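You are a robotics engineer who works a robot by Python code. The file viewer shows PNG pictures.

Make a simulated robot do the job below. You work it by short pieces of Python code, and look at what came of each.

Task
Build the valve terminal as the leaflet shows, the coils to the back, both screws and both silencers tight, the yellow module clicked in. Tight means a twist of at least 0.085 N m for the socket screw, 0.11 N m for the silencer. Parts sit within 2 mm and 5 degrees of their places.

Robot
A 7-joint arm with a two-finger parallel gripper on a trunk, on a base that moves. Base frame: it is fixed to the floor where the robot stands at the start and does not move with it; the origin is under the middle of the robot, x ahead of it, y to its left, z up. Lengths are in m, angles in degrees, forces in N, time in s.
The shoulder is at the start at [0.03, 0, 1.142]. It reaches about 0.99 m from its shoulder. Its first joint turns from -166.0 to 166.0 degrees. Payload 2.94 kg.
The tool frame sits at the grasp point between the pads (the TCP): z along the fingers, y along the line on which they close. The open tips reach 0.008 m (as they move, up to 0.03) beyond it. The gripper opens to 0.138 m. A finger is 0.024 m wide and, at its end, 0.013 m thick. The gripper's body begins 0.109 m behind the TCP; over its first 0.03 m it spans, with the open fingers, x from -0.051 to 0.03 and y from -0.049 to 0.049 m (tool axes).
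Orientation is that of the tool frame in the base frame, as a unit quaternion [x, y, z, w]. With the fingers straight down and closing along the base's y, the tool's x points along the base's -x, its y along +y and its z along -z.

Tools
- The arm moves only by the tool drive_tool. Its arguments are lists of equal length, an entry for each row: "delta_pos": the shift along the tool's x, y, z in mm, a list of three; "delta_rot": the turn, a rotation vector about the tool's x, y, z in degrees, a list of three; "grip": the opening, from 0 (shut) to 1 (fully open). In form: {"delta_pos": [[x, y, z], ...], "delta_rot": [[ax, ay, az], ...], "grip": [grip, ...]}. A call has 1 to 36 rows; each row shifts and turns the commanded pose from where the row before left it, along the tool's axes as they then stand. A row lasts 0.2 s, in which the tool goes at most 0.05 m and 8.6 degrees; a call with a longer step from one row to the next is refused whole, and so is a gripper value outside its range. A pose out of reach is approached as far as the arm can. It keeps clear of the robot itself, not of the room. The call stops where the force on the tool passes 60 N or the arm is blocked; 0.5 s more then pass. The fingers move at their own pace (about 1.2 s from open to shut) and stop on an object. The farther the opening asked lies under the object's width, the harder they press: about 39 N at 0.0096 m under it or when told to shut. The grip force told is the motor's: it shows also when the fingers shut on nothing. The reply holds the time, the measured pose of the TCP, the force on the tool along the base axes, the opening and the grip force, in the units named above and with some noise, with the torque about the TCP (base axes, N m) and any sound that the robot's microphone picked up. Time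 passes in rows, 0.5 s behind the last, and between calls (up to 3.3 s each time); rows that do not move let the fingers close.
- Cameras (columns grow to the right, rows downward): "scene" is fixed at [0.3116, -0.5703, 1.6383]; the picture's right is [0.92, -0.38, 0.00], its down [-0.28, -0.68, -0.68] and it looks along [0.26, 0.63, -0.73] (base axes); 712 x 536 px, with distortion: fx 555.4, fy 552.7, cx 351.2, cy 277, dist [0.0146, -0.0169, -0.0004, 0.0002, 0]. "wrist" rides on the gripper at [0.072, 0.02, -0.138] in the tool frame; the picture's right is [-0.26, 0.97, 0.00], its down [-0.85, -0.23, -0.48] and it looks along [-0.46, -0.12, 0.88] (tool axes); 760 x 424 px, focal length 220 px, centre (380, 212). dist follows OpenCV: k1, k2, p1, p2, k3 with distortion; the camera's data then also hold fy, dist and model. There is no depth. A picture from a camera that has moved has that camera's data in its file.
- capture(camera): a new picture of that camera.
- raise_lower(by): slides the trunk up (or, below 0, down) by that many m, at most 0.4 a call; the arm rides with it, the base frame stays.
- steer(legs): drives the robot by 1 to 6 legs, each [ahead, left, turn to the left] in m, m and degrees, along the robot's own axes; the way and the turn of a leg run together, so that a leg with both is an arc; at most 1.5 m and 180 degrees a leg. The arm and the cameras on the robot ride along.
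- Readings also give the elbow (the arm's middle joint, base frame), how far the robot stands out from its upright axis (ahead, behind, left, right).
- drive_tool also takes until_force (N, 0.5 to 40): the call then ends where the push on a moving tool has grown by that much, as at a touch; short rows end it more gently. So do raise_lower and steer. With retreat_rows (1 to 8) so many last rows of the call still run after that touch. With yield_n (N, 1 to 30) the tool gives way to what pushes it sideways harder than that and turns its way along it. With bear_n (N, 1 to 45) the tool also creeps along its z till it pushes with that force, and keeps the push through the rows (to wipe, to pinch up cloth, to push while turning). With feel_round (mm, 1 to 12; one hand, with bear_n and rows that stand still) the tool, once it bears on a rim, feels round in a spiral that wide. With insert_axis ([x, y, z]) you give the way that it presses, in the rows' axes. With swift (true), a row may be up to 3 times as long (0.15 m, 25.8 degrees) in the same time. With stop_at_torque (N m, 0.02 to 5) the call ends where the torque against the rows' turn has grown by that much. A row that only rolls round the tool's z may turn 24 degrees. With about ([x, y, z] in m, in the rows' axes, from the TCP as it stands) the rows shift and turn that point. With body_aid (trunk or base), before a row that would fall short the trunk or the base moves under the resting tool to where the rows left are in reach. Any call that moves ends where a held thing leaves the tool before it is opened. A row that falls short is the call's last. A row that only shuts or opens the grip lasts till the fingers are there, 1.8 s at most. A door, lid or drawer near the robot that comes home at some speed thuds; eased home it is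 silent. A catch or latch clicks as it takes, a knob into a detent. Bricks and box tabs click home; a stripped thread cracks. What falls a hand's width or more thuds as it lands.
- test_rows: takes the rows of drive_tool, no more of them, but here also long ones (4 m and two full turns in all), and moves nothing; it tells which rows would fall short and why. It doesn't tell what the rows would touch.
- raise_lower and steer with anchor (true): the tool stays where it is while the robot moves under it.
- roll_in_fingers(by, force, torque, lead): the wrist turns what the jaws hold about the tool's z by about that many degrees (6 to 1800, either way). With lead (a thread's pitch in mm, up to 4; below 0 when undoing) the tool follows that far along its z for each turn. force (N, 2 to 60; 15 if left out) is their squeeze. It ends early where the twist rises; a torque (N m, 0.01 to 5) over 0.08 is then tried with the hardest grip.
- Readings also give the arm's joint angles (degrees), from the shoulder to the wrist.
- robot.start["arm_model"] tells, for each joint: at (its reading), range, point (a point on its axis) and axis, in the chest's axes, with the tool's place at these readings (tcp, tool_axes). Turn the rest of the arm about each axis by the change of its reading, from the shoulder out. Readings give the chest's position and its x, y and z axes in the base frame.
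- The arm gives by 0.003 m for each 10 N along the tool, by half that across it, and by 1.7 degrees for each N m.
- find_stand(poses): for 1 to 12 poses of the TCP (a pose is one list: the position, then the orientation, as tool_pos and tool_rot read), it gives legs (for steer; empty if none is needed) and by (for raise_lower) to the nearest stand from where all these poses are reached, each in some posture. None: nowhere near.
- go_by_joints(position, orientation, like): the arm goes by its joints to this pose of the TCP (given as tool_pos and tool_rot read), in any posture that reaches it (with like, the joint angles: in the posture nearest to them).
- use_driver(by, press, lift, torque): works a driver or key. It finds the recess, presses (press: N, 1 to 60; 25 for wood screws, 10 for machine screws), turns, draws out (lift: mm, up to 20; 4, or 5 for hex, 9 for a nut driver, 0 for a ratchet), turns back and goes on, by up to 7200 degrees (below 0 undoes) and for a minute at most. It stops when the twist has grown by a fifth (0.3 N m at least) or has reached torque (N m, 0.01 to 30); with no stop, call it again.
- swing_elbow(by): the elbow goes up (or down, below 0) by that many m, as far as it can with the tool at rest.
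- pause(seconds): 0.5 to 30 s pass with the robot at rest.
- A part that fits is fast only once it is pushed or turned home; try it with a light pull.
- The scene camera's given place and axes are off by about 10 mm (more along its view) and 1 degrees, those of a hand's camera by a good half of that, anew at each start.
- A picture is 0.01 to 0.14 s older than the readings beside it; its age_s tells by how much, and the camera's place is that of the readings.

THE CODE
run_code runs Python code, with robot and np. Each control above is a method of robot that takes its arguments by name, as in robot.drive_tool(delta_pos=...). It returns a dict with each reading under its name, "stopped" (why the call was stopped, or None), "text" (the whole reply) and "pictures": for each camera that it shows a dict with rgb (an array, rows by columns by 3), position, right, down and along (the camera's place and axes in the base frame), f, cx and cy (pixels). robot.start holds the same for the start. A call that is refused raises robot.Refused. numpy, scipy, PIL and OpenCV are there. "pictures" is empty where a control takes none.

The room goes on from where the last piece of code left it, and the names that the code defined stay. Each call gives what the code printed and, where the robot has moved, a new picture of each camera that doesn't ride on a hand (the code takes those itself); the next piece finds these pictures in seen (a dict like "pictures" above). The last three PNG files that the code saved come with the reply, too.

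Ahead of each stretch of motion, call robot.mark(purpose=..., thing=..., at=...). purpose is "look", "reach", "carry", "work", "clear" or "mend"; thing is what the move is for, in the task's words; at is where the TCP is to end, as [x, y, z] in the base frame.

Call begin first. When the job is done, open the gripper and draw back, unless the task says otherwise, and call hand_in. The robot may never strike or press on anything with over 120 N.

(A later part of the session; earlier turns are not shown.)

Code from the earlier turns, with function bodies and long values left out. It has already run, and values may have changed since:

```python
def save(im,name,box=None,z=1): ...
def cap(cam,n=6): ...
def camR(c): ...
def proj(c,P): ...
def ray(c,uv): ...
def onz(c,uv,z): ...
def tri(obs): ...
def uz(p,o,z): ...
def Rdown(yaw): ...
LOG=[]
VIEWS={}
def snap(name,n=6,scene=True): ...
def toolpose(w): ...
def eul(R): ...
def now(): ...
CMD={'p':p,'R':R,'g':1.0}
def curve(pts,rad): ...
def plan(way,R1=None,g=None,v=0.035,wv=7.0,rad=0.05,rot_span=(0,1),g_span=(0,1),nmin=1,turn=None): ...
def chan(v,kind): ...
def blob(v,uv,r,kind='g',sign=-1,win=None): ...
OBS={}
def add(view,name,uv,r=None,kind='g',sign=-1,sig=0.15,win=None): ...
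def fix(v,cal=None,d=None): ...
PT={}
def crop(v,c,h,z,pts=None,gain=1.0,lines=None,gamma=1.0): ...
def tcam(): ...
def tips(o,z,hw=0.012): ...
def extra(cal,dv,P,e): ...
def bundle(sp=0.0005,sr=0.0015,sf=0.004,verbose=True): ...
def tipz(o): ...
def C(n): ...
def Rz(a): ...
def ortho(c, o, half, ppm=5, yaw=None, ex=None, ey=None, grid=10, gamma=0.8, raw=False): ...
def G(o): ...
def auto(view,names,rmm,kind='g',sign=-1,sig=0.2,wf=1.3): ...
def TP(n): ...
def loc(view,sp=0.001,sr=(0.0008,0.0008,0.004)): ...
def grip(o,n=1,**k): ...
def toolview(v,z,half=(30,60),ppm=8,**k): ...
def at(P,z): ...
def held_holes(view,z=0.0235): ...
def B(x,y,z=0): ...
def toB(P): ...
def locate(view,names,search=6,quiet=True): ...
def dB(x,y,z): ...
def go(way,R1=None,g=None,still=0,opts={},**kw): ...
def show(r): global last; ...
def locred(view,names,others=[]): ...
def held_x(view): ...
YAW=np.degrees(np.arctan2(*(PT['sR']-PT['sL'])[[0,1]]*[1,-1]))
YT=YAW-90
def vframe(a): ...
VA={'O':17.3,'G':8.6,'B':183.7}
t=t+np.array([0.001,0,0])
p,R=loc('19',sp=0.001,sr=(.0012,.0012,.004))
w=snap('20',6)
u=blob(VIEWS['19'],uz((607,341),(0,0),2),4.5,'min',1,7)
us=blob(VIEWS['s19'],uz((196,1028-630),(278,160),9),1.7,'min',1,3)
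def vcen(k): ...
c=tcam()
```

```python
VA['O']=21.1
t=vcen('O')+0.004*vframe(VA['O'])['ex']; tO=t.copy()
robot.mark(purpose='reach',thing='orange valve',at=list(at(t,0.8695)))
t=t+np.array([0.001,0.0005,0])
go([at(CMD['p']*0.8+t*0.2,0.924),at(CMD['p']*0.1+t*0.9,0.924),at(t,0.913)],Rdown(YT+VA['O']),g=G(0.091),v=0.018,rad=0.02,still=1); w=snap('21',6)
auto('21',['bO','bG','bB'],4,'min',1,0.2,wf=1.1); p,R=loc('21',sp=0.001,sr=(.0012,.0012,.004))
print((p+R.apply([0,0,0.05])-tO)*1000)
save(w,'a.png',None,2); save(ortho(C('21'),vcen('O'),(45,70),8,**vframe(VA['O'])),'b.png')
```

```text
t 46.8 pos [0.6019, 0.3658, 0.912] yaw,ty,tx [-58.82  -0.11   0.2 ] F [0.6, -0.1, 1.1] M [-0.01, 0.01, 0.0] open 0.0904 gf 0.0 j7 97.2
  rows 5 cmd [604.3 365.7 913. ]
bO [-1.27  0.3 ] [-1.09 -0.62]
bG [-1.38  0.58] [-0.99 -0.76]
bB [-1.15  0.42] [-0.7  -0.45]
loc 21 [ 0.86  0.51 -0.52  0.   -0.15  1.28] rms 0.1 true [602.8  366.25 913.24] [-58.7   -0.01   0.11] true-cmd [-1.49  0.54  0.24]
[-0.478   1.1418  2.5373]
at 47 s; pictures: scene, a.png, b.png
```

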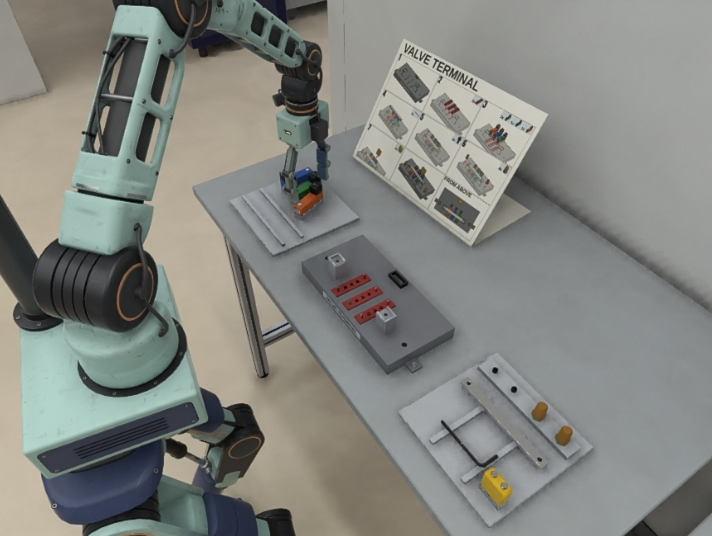

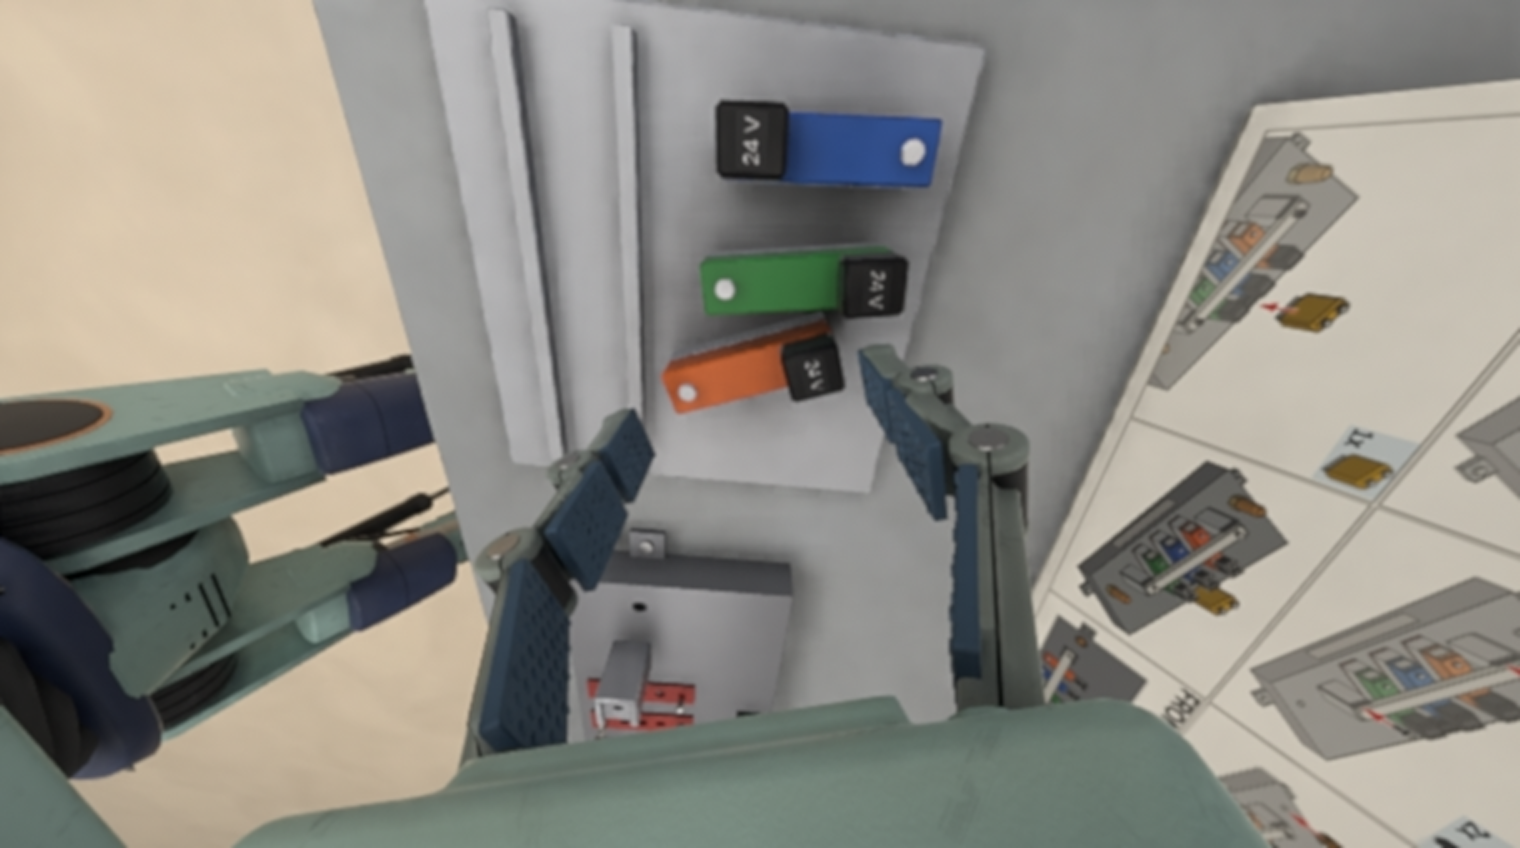

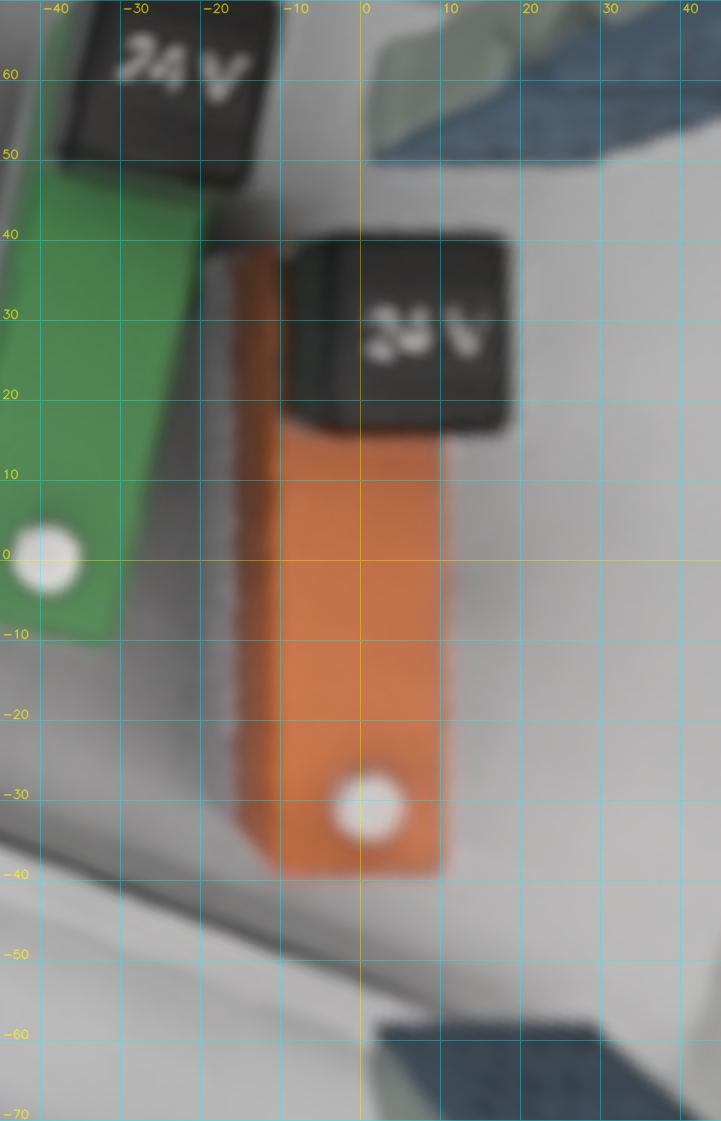

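```python
go(CMD['p']+np.array([0.0004,-0.001,-0.0432]),v=0.014)
grip(0.074); w=snap('22',6)
auto('22',['bG','bB'],4,'min',1,0.2,wf=1.1); p,R=loc('22',sp=0.001,sr=(.0012,.0012,.004))
save(crop(w,(385,195),(85,65),8),'b.png'); save(toolview(w,p[2]-0.8607,(40,60)),'a.png'); save(crop(VIEWS['s22'],(310,195),(45,40),10),'c.png')
```

```text
t 48.1 pos [0.6023, 0.3627, 0.8689] yaw,ty,tx [-58.82  -0.06   0.1 ] F [-0.1, -0.3, 0.8] M [0.03, 0.04, -0.02] open 0.0904 gf 0.1 j7 96.5
  rows 4 cmd [604.7 364.7 869.8]
t 48.6 pos [0.6043, 0.3634, 0.8705] yaw,ty,tx [-58.82  -0.11   0.2 ] F [-0.4, -0.9, -0.5] M [-0.03, 0.02, 0.03] open 0.08 gf 22.4 j7 96.5
   > mean force: [-0.37, -0.1, 0.37]
bG [ 0.92 -0.61] [0.49 0.53]
bB [ 0.8  -0.13] [0.4  0.19]
loc 22 [-0.5  -0.36  0.54 -0.09  0.1   1.56] rms 0.03 true [602.92 364.09 870.4 ] [-58.72  -0.01   0.12] true-cmd [-1.77 -0.63  0.6 ]
at 49 s; pictures: scene, b.png, a.png, c.png
```

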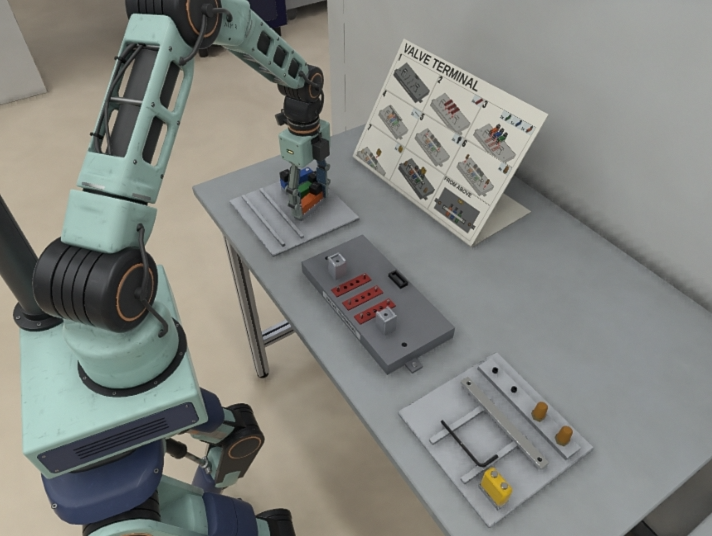

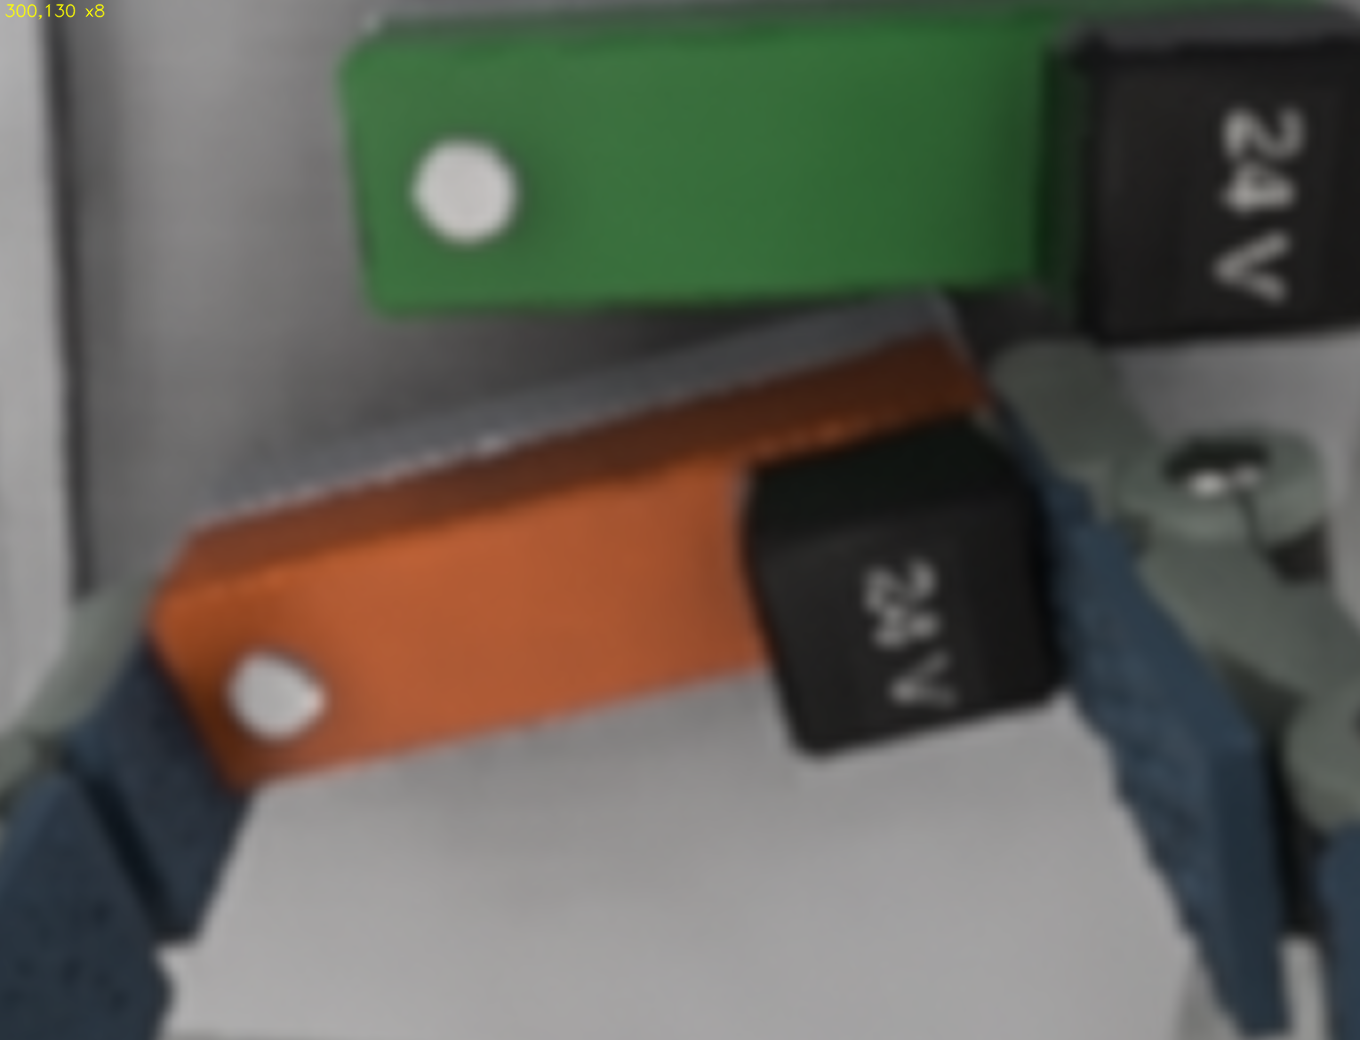

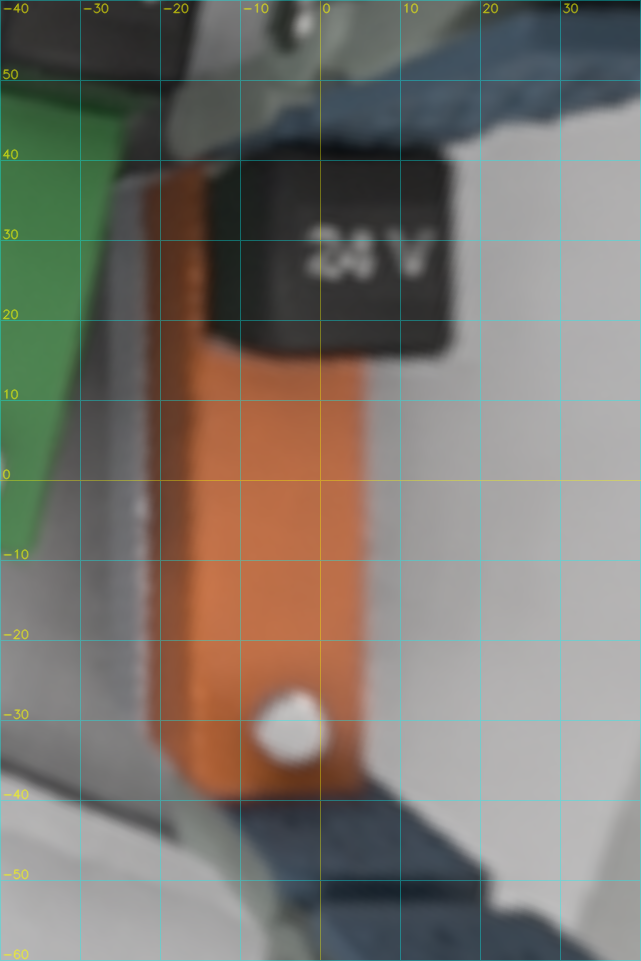

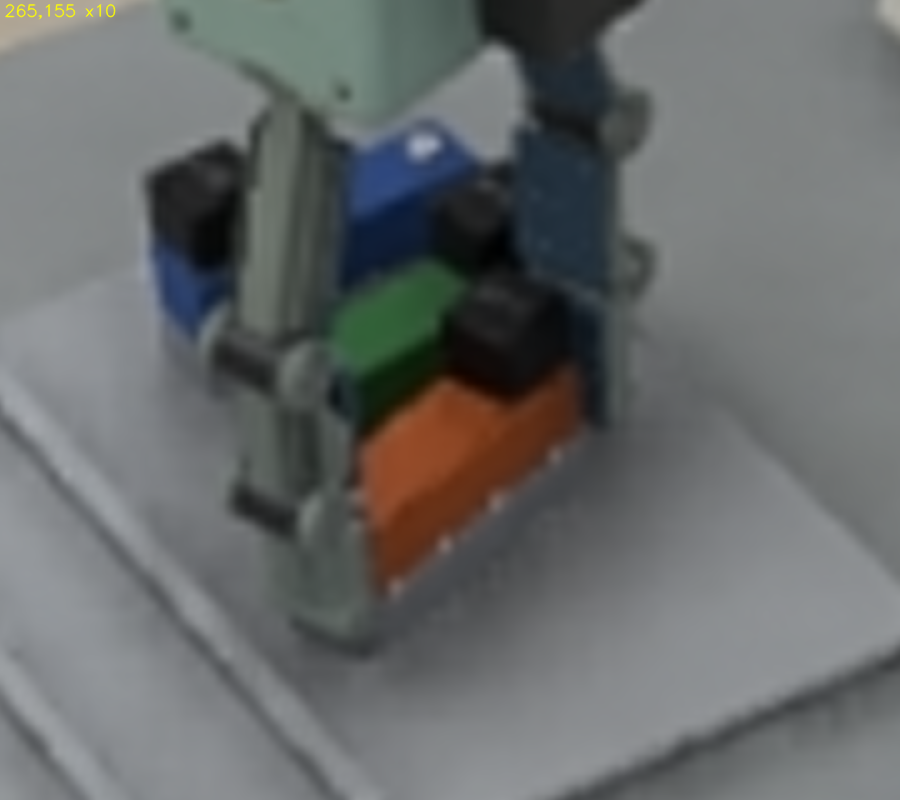

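```python
def button_in_tool(view,ztop,x0=0.0,ysign=-1):
    tc=tcam(); u=proj(tc,[x0,ysign*0.030,ztop-0.0032])[0]; b=blob(VIEWS[view],u,5.5,'min',1,8.5); return onz(tc,b,ztop-0.0032)
ZT=p[2]-0.8607; bt=button_in_tool('22',ZT,0.005); print(bt*1000)
t=B(0,34.9)
robot.mark(purpose='carry',thing='orange valve',at=list(at(t,0.895)))
t=t+np.array([0.0009,0.0003,0])
go([at(CMD['p'],0.96),at(t,0.96),at(t,0.912)],Rdown(YT+0.1),rad=0.03,still=1,rot_span=(0.3,0.85)); w=snap('23',6)
print(button_in_tool('23',ZT,0.005)*1000)
p,R=locate('23',['sL','hL','hR'])
HV=np.array([[0.0051,-0.030,ZT+0.034],[0.0049,0.030,ZT+0.034]]); print(toB(p+R.apply(HV)).round(2))
save(crop(w,(385,195),(100,130),4),'b.png'); save(toolview(w,ZT,(40,60)),'a.png'); save(crop(VIEWS['s23'],(358,275),(50,45),10),'c.png')
```

```text
[  5.0222 -29.7596   6.4951]
t 52.1 pos [0.5903, 0.091, 0.9111] yaw,ty,tx [-79.7    0.15  -0.18] F [0.1, 0.2, -1.0] M [0.0, -0.01, 0.02] open 0.08 gf 22.1 j7 84.8
  rows 16 cmd [592.6  92.6 912. ]
[  4.7242 -30.0401   6.4951]
used ['sL', 'hL', 'hR']
loc 23 [ 0.97  0.04 -0.41  0.09 -0.25 -1.04] rms 0.04 true [589.87  92.54 911.75] [-79.78   0.25  -0.1 ] true-cmd [-2.73 -0.06 -0.25]
[[-31.98  40.45  19.44]
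 [ 28.02  40.38  19.16]]
at 52 s; pictures: scene, b.png, a.png, c.png
```

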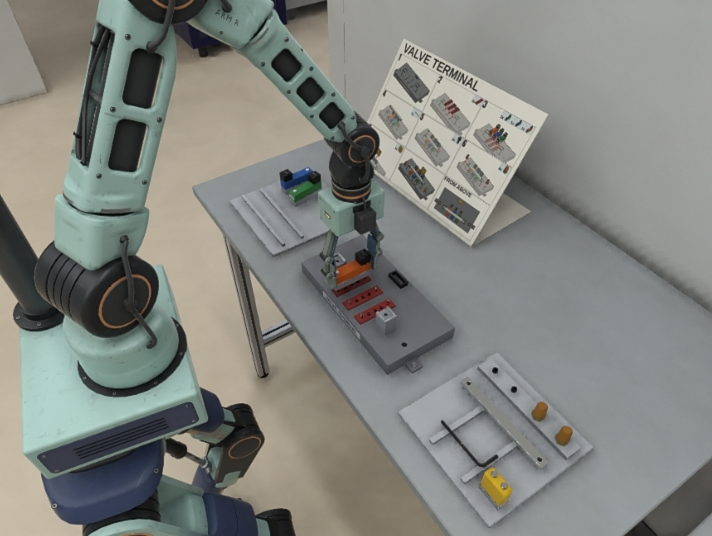

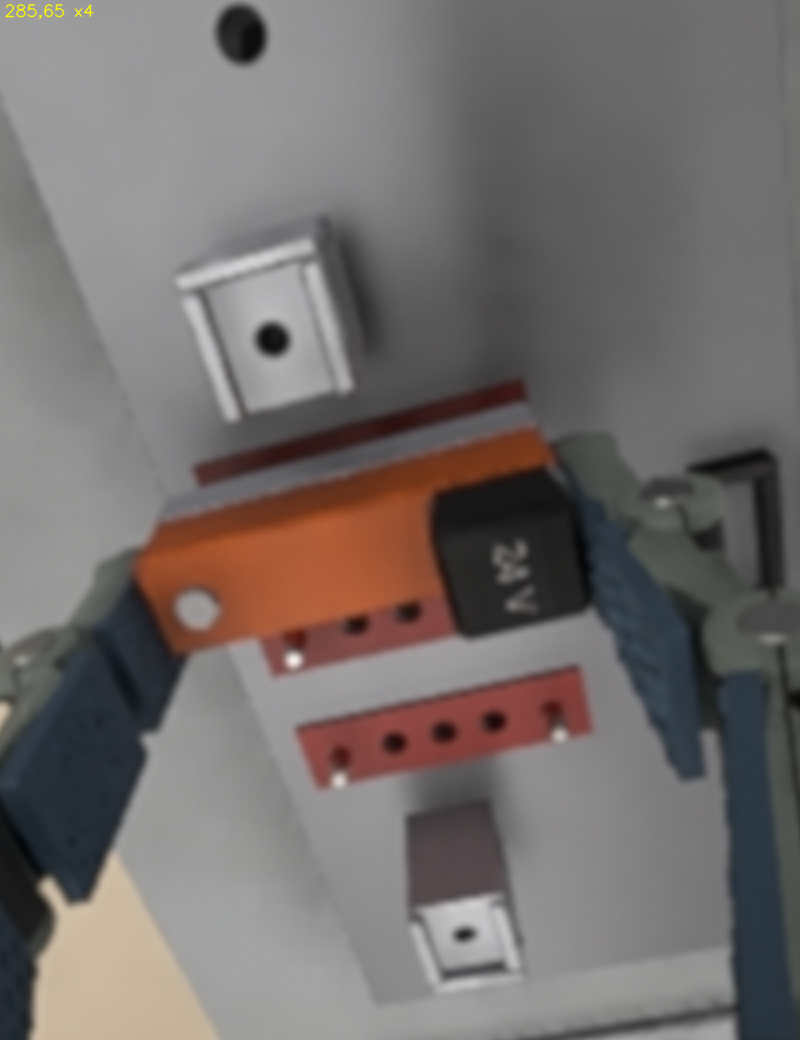

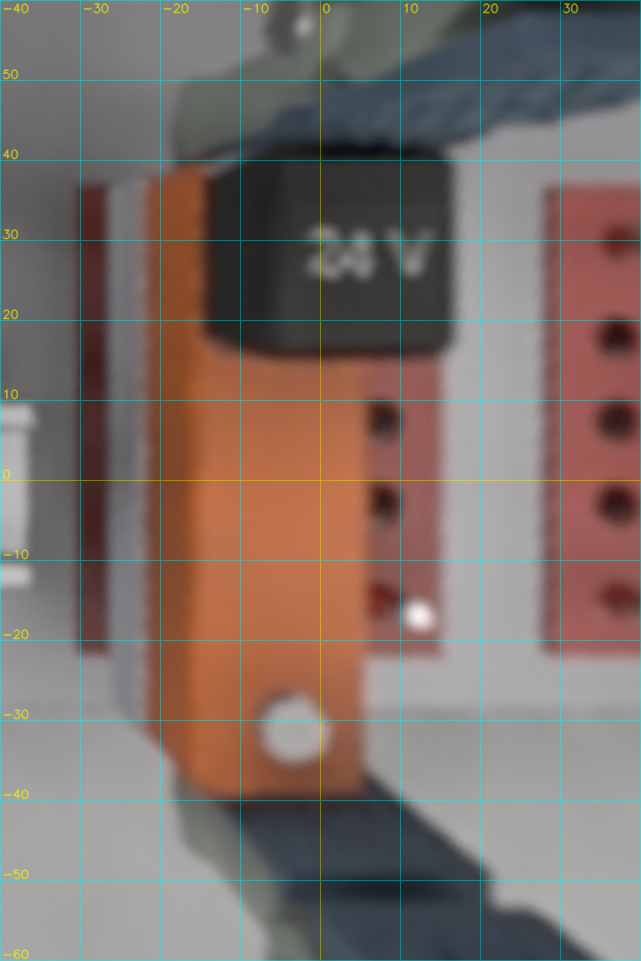

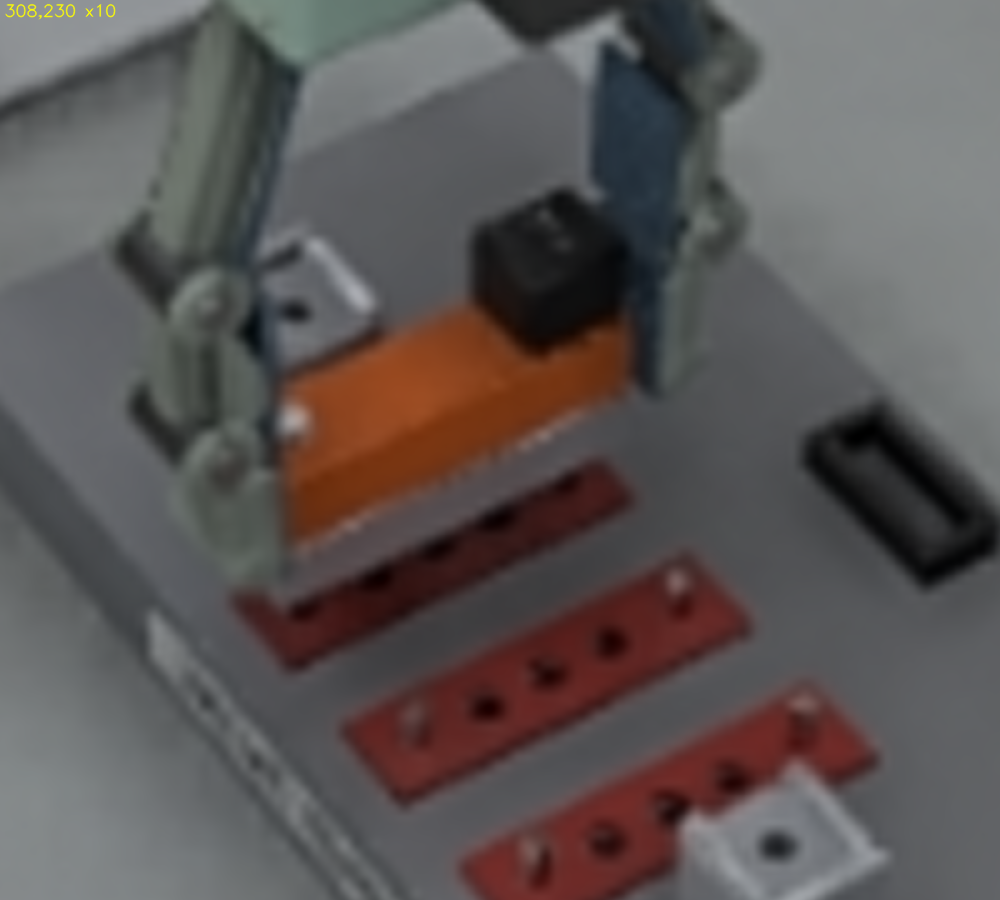

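```python
NV=[30]
def look(names,n=4,scene=False):
    NV[0]+=1; k=str(NV[0]); w=snap(k,n,scene); p,R=locate(k,names); return w,p,R
def centre(Ht,goal,names,p,R,dz=-1.5,tol=0.55,gain=0.8,tries=3):
    for i in range(tries):
        e=toB(p+R.apply(Ht))-np.array([goal[0],goal[1],0]); print('  offset',e.round(2))
        if np.hypot(*e[:2])<tol: return e,True
        go(CMD['p']+dB(-gain*e[0],-gain*e[1],dz if i==0 else -0.3),v=0.004,still=1); w,p,R=look(names)
    e=toB(p+R.apply(Ht))-np.array([goal[0],goal[1],0]); print('  offset',e.round(2))
    return e,np.hypot(*e[:2])<tol
LM=['sL','hL','hR']
Ht=np.array([0.0049,0,ZT+0.034])
e,ok=centre(Ht,(0,40),LM,p,R)
if ok:
    c=dB(-0.5*e[0],-0.5*e[1],0)
    go([CMD['p']+c+dB(0,0,-1.5),CMD['p']+c+dB(0,0,-e[2]+0.5)],v=0.003,rad=0.001,opts=dict(until_force=5)); w,p,R=look(LM,scene=True); print(toB(p+R.apply(Ht)))
    save(crop(w,(385,195),(100,80),6),'b.png'); save(crop(VIEWS['s'+str(NV[0])],(358,275),(50,45),10),'c.png')
```

```text
offset [-1.98  0.31 19.3 ]
t 52.8 pos [0.5922, 0.0921, 0.9107] yaw,ty,tx [-79.7    0.15  -0.18] F [0.3, 0.2, -1.5] M [-0.02, 0.0, 0.01] open 0.08 gf 22.6 j7 84.5
  rows 2 cmd [594.2  92.6 910.5]
used ['sL', 'hL', 'hR']
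loc 31 [-0.29 -0.39 -0.   -0.72 -0.24 -1.27] rms 0.07 true [592.45  92.74 910.44] [-79.8    0.22  -0.01] true-cmd [-1.75  0.1  -0.06]
  offset [ 0.64  0.12 17.99]
t 53.3 pos [0.5922, 0.0921, 0.9106] yaw,ty,tx [-79.7    0.15  -0.18] F [0.5, -0.7, -0.9] M [-0.03, -0.02, 0.01] open 0.08 gf 22.6 j7 84.5
  rows 2 cmd [593.7  92.5 910.2]
used ['sL', 'hL', 'hR']
loc 32 [-0.07 -0.27 -0.23 -0.74 -0.18 -0.94] rms 0.06 true [592.67  92.82 910.23] [-79.78   0.23  -0.02] true-cmd [-1.05  0.37  0.03]
  offset [ 0.86  0.15 17.78]
t 53.8 pos [0.5908, 0.0906, 0.91] yaw,ty,tx [-79.7    0.15  -0.18] F [0.2, -0.8, -0.6] M [-0.03, 0.01, 0.0] open 0.08 gf 21.8 j7 84.4
  rows 2 cmd [593.1  92.2 909.9]
used ['sL', 'hL', 'hR']
loc 33 [-0.31 -1.02 -0.4   0.31  0.04  1.08] rms 0.03 true [592.21  91.89 909.59] [-79.75   0.17  -0.13] true-cmd [-0.85 -0.33 -0.31]
  offset [ 0.27 -0.78 17.14]
at 54 s; pictures: scene
```

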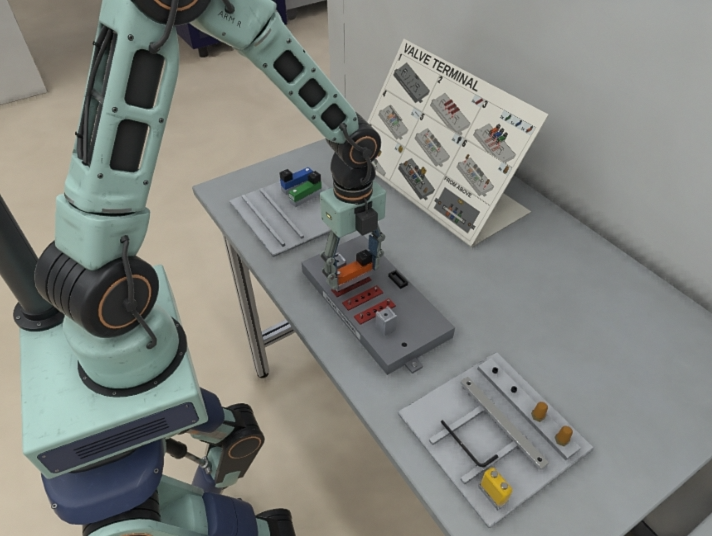

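```python
c=dB(0,0.45,0)
go([CMD['p']+c+dB(0,0,-1),CMD['p']+c+dB(0,0,-16.5)],v=0.003,rad=0.001,opts=dict(until_force=5)); w,p,R=look(LM,scene=True); print(toB(p+R.apply(Ht)))
save(crop(w,(385,195),(100,80),6),'b.png'); save(crop(VIEWS['s'+str(NV[0])],(358,275),(50,45),10),'c.png')
```

```text
t 56.2 pos [0.5907, 0.0912, 0.8948] yaw,ty,tx [-79.86  -0.15   0.18] F [-0.3, 1.2, 0.3] M [0.05, 0.06, -0.01] open 0.08 gf 22.3 j7 83.3
   > stopped in row 8: the force on the tool changed by as much as was asked; the commanded pose now lies on the row's line, as far along as the tool got
  rows 8 cmd [593.   92.7 894.8]
used ['sL', 'hL', 'hR']
loc 34 [-0.29  0.44  0.36  0.57 -0.05 -0.29] rms 0.05 true [591.48  92.37 895.6 ] [-79.81  -0.05   0.12] true-cmd [-1.5  -0.29  0.82]
[-0.166  39.9793  3.1644]
at 56 s; pictures: scene, b.png, c.png
```

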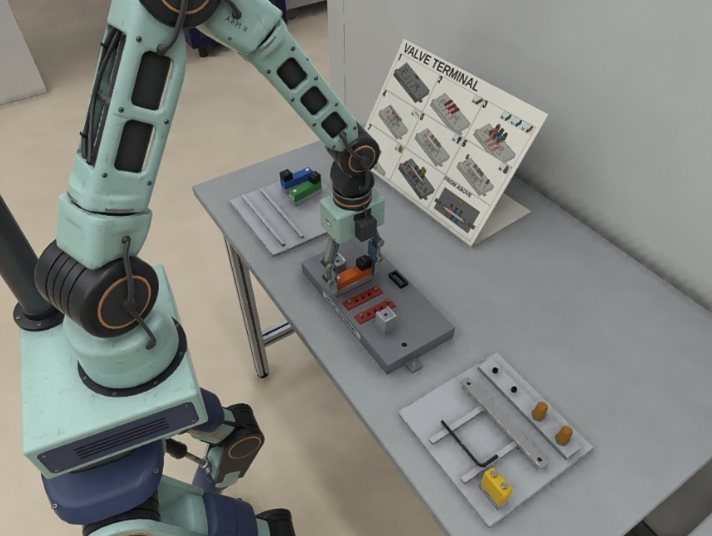

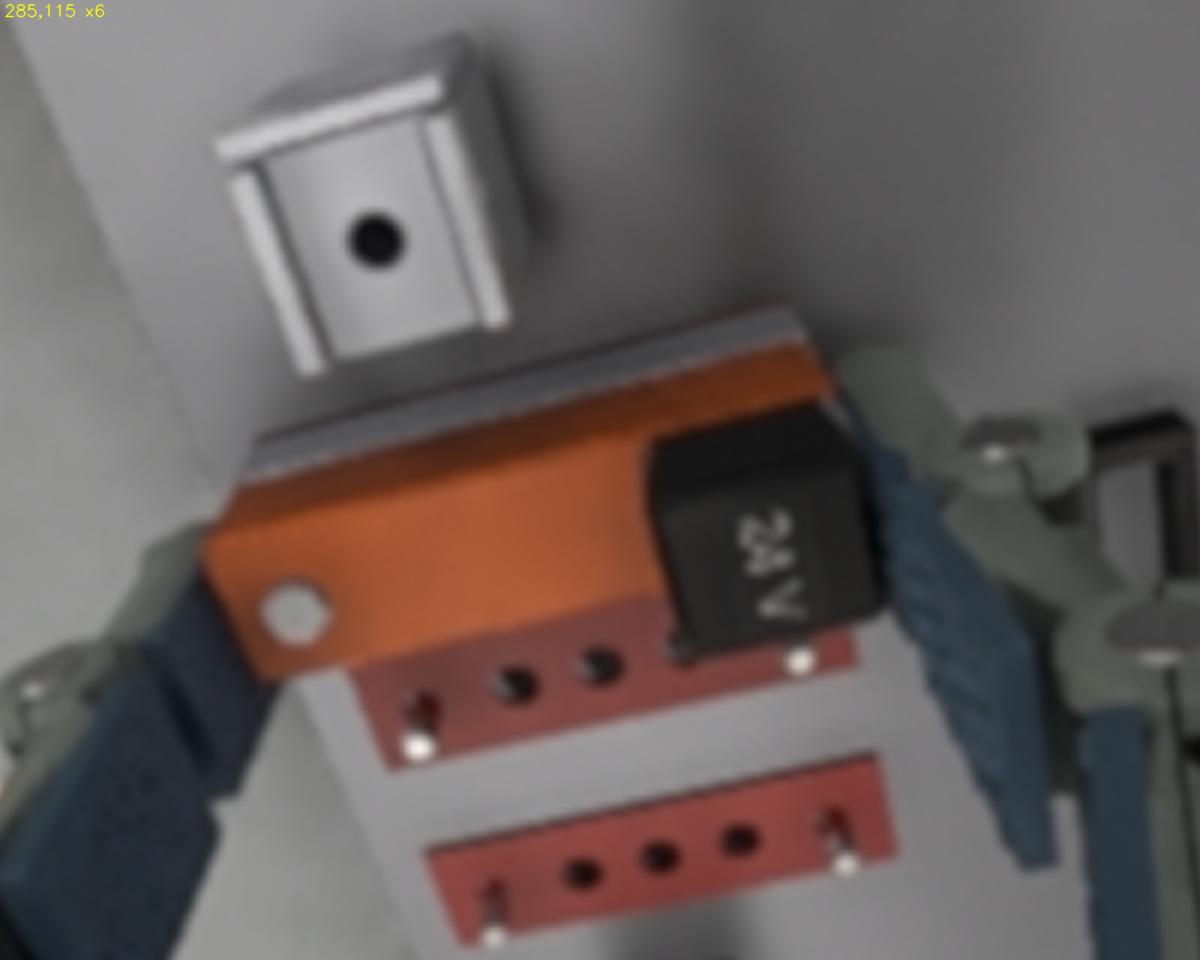

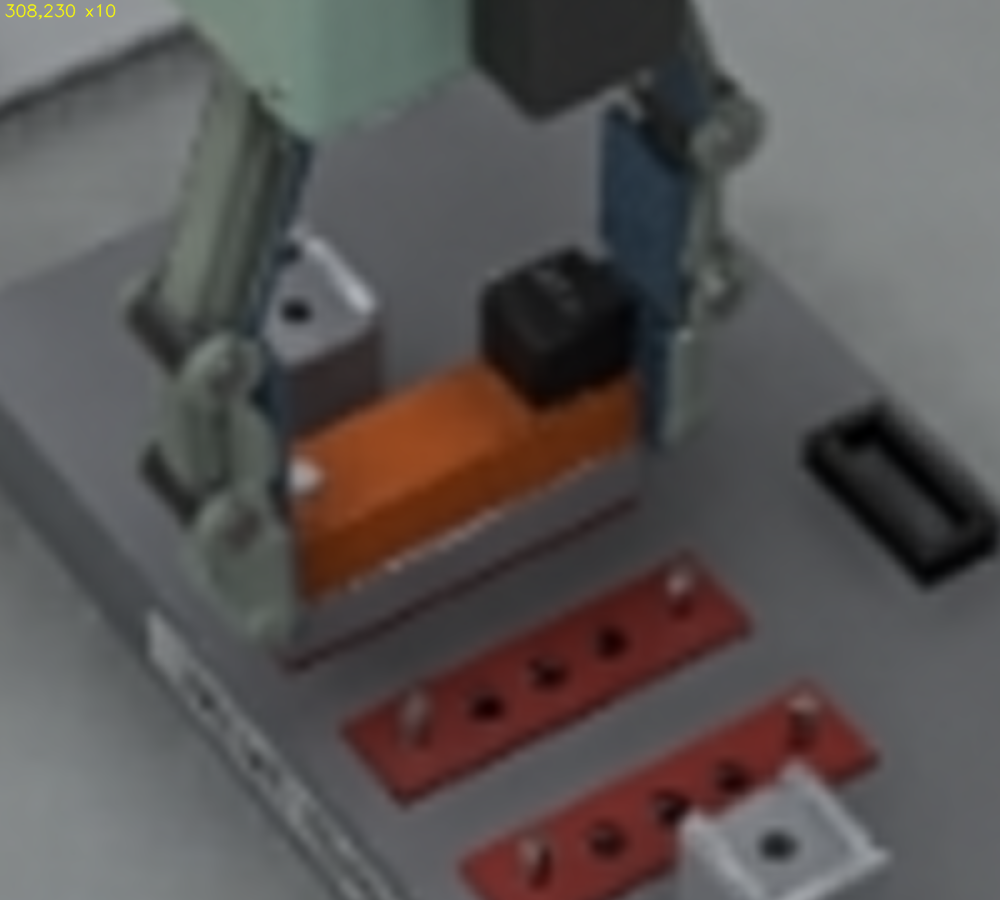

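```python
BIAS=np.array([0.0014,0.0001,-0.0004])
robot.mark(purpose='clear',thing='orange valve',at=list(at(CMD['p'],0.96)))
grip(0.091)
t=vcen('G')
robot.mark(purpose='reach',thing='green valve',at=list(at(t,0.870)))
go([at(CMD['p'],0.975),at(t+BIAS,0.96),at(t,0.915)+BIAS],Rdown(YT+VA['G']),rad=0.03,still=1,rot_span=(0.3,0.85)); w=snap('40',6)
auto('40',['bG','bB'],4,'min',1,0.2,wf=1.1); p,R=loc('40',sp=0.001,sr=(.0012,.0012,.004))
print((p+R.apply([0,0,0.05])-t)*1000)
save(w,'a.png',None,2); save(ortho(C('40'),vcen('G'),(45,70),8,**vframe(VA['G'])),'b.png')
```

```text
t 56.7 pos [0.5907, 0.0911, 0.8947] yaw,ty,tx [-79.86  -0.15   0.18] F [1.2, -0.5, 0.4] M [-0.02, 0.02, 0.06] open 0.0912 gf 0.1 j7 83.3
   > mean force: [-0.12, 0.12, 0.03]
t 60.4 pos [0.608, 0.4111, 0.9147] yaw,ty,tx [-71.45   0.    -0.  ] F [-0.1, -0.7, 0.5] M [0.02, 0.0, -0.03] open 0.0912 gf 0.0 j7 112.1
  rows 17 cmd [611.  412.8 914.6]
bG [ 0.58 -0.41] [0.53 0.44]
bB [ 1.62 -1.27] [1.17 1.01]
loc 40 [-0.88 -1.12 -1.46 -0.14  0.18  0.72] rms 0.08 true [608.58 411.58 914.96] [-71.51  -0.07   0.07] true-cmd [-2.37 -1.19  0.36]
[-0.9152 -1.0339  4.2644]
at 60 s; pictures: scene, a.png, b.png
```

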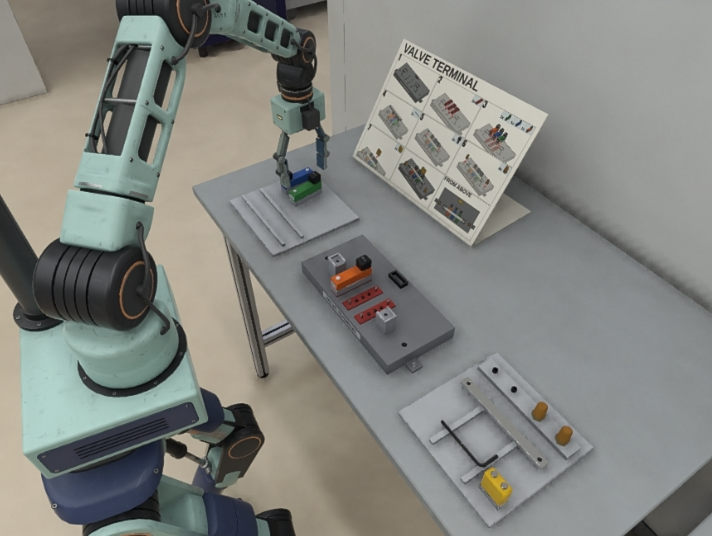

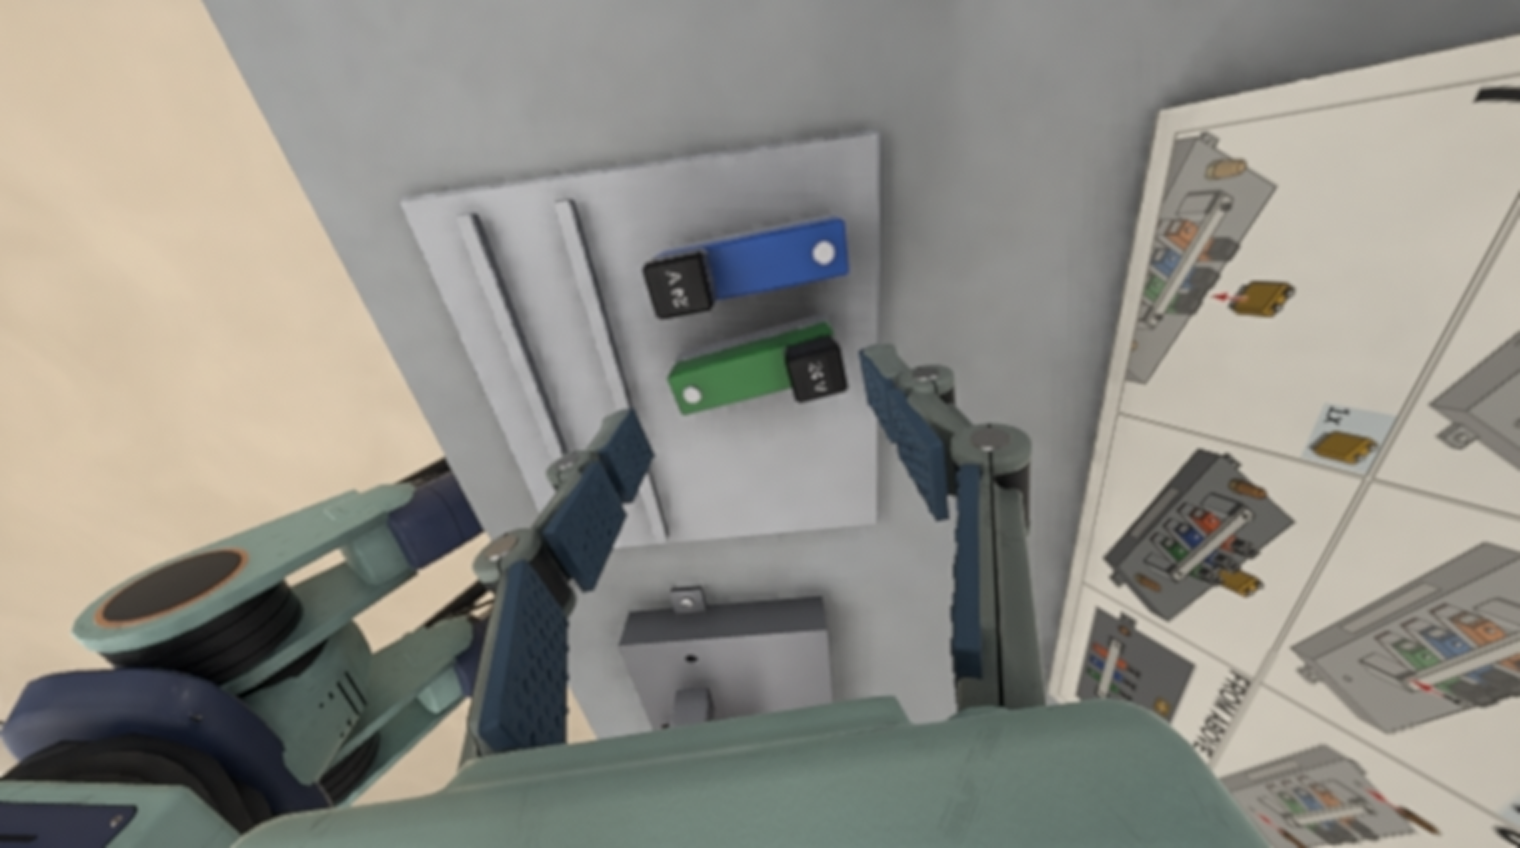

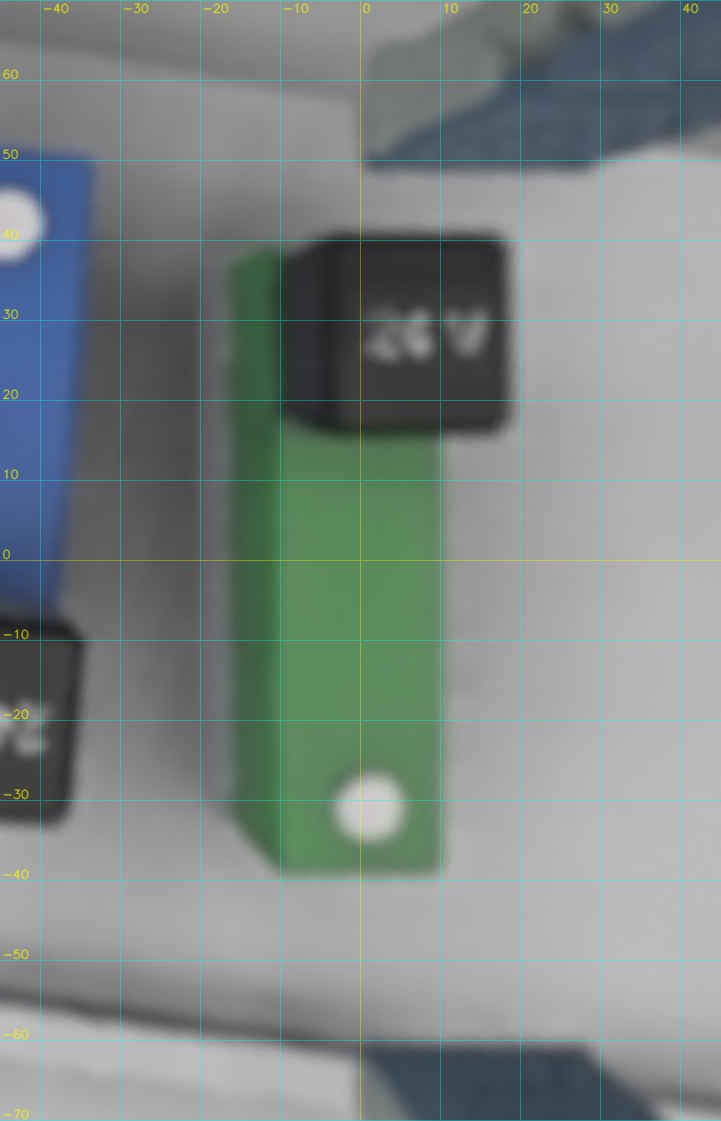

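```python
go(CMD['p']+np.array([0.0005,0.0006,-0.0448]),v=0.015)
grip(0.074); assert 0.078<last['opening']<0.082
w=snap('41',5,False); auto('41',['bB'],4,'min',1,0.2,wf=1.1); auto('41',['bG'],4,'min',1,0.5,wf=1.1); p,R=loc('41',sp=0.0008,sr=(.0012,.0012,.003))
ZT=p[2]-0.8607; bt=button_in_tool('41',ZT); print(ZT,bt*1000); Rpick=R
t=B(0,-40-bt[0]*1000)
robot.mark(purpose='carry',thing='green valve',at=list(at(t,0.895)))
t=t+BIAS
go([at(CMD['p'],0.975),at(t,0.975),at(t,0.9115)],Rdown(YT+0.05),rad=0.025,still=1,rot_span=(0.3,0.85)); w=snap('42',6)
bt=button_in_tool('42',ZT); print(bt*1000)
p,R=locate('42',LM)
Ht=np.array([bt[0],0,ZT+0.034]); print(toB(p+R.apply(Ht)).round(2))
save(w,'b.png',None,2); save(toolview(w,ZT,(40,60)),'a.png'); save(crop(VIEWS['s42'],(365,290),(50,45),10,pts=proj(C('s42'),p+R.apply(bt))),'c.png')
```

```text
t 61.7 pos [0.6074, 0.4121, 0.8696] yaw,ty,tx [-71.45   0.    -0.  ] F [-0.3, 0.3, -0.9] M [-0.01, 0.01, 0.02] open 0.0912 gf 0.0 j7 111.7
  rows 4 cmd [611.5 413.4 869.8]
t 62.4 pos [0.6074, 0.4121, 0.8699] yaw,ty,tx [-71.45   0.    -0.  ] F [-0.5, 0.4, 0.7] M [-0.02, 0.01, -0.01] open 0.0802 gf 20.0 j7 111.7
   > mean force: [-0.01, -0.11, 0.24]
bB [1.67 0.52] [ 1.06 -0.24]
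bG [0.9  0.26] [ 0.65 -0.17]
loc 41 [-0.95  0.15 -0.3   0.05  0.29  0.99] rms 0.15 true [609.13 412.33 869.34] [-71.33  -0.06   0.05] true-cmd [-2.33 -1.04 -0.46]
0.00864271875839917 [  0.4171 -29.5739   5.4427]
t 66.8 pos [0.6044, 0.0161, 0.912] yaw,ty,tx [-79.45   0.15  -0.18] F [0.0, -0.6, -0.3] M [0.03, -0.02, 0.0] open 0.0802 gf 19.4 j7 72.9
  rows 21 cmd [606.3  18.3 911.5]
[  0.4033 -29.8491   5.4427]
used ['hL', 'hR']
loc 42 [-0.65  0.62  0.18  0.03  0.04 -0.69] rms 0.0 true [605.12  17.92 913.11] [-79.61   0.1   -0.01] true-cmd [-1.18 -0.33  1.61]
[  0.1  -40.28  21.71]
at 67 s; pictures: scene, b.png, a.png, c.png
```

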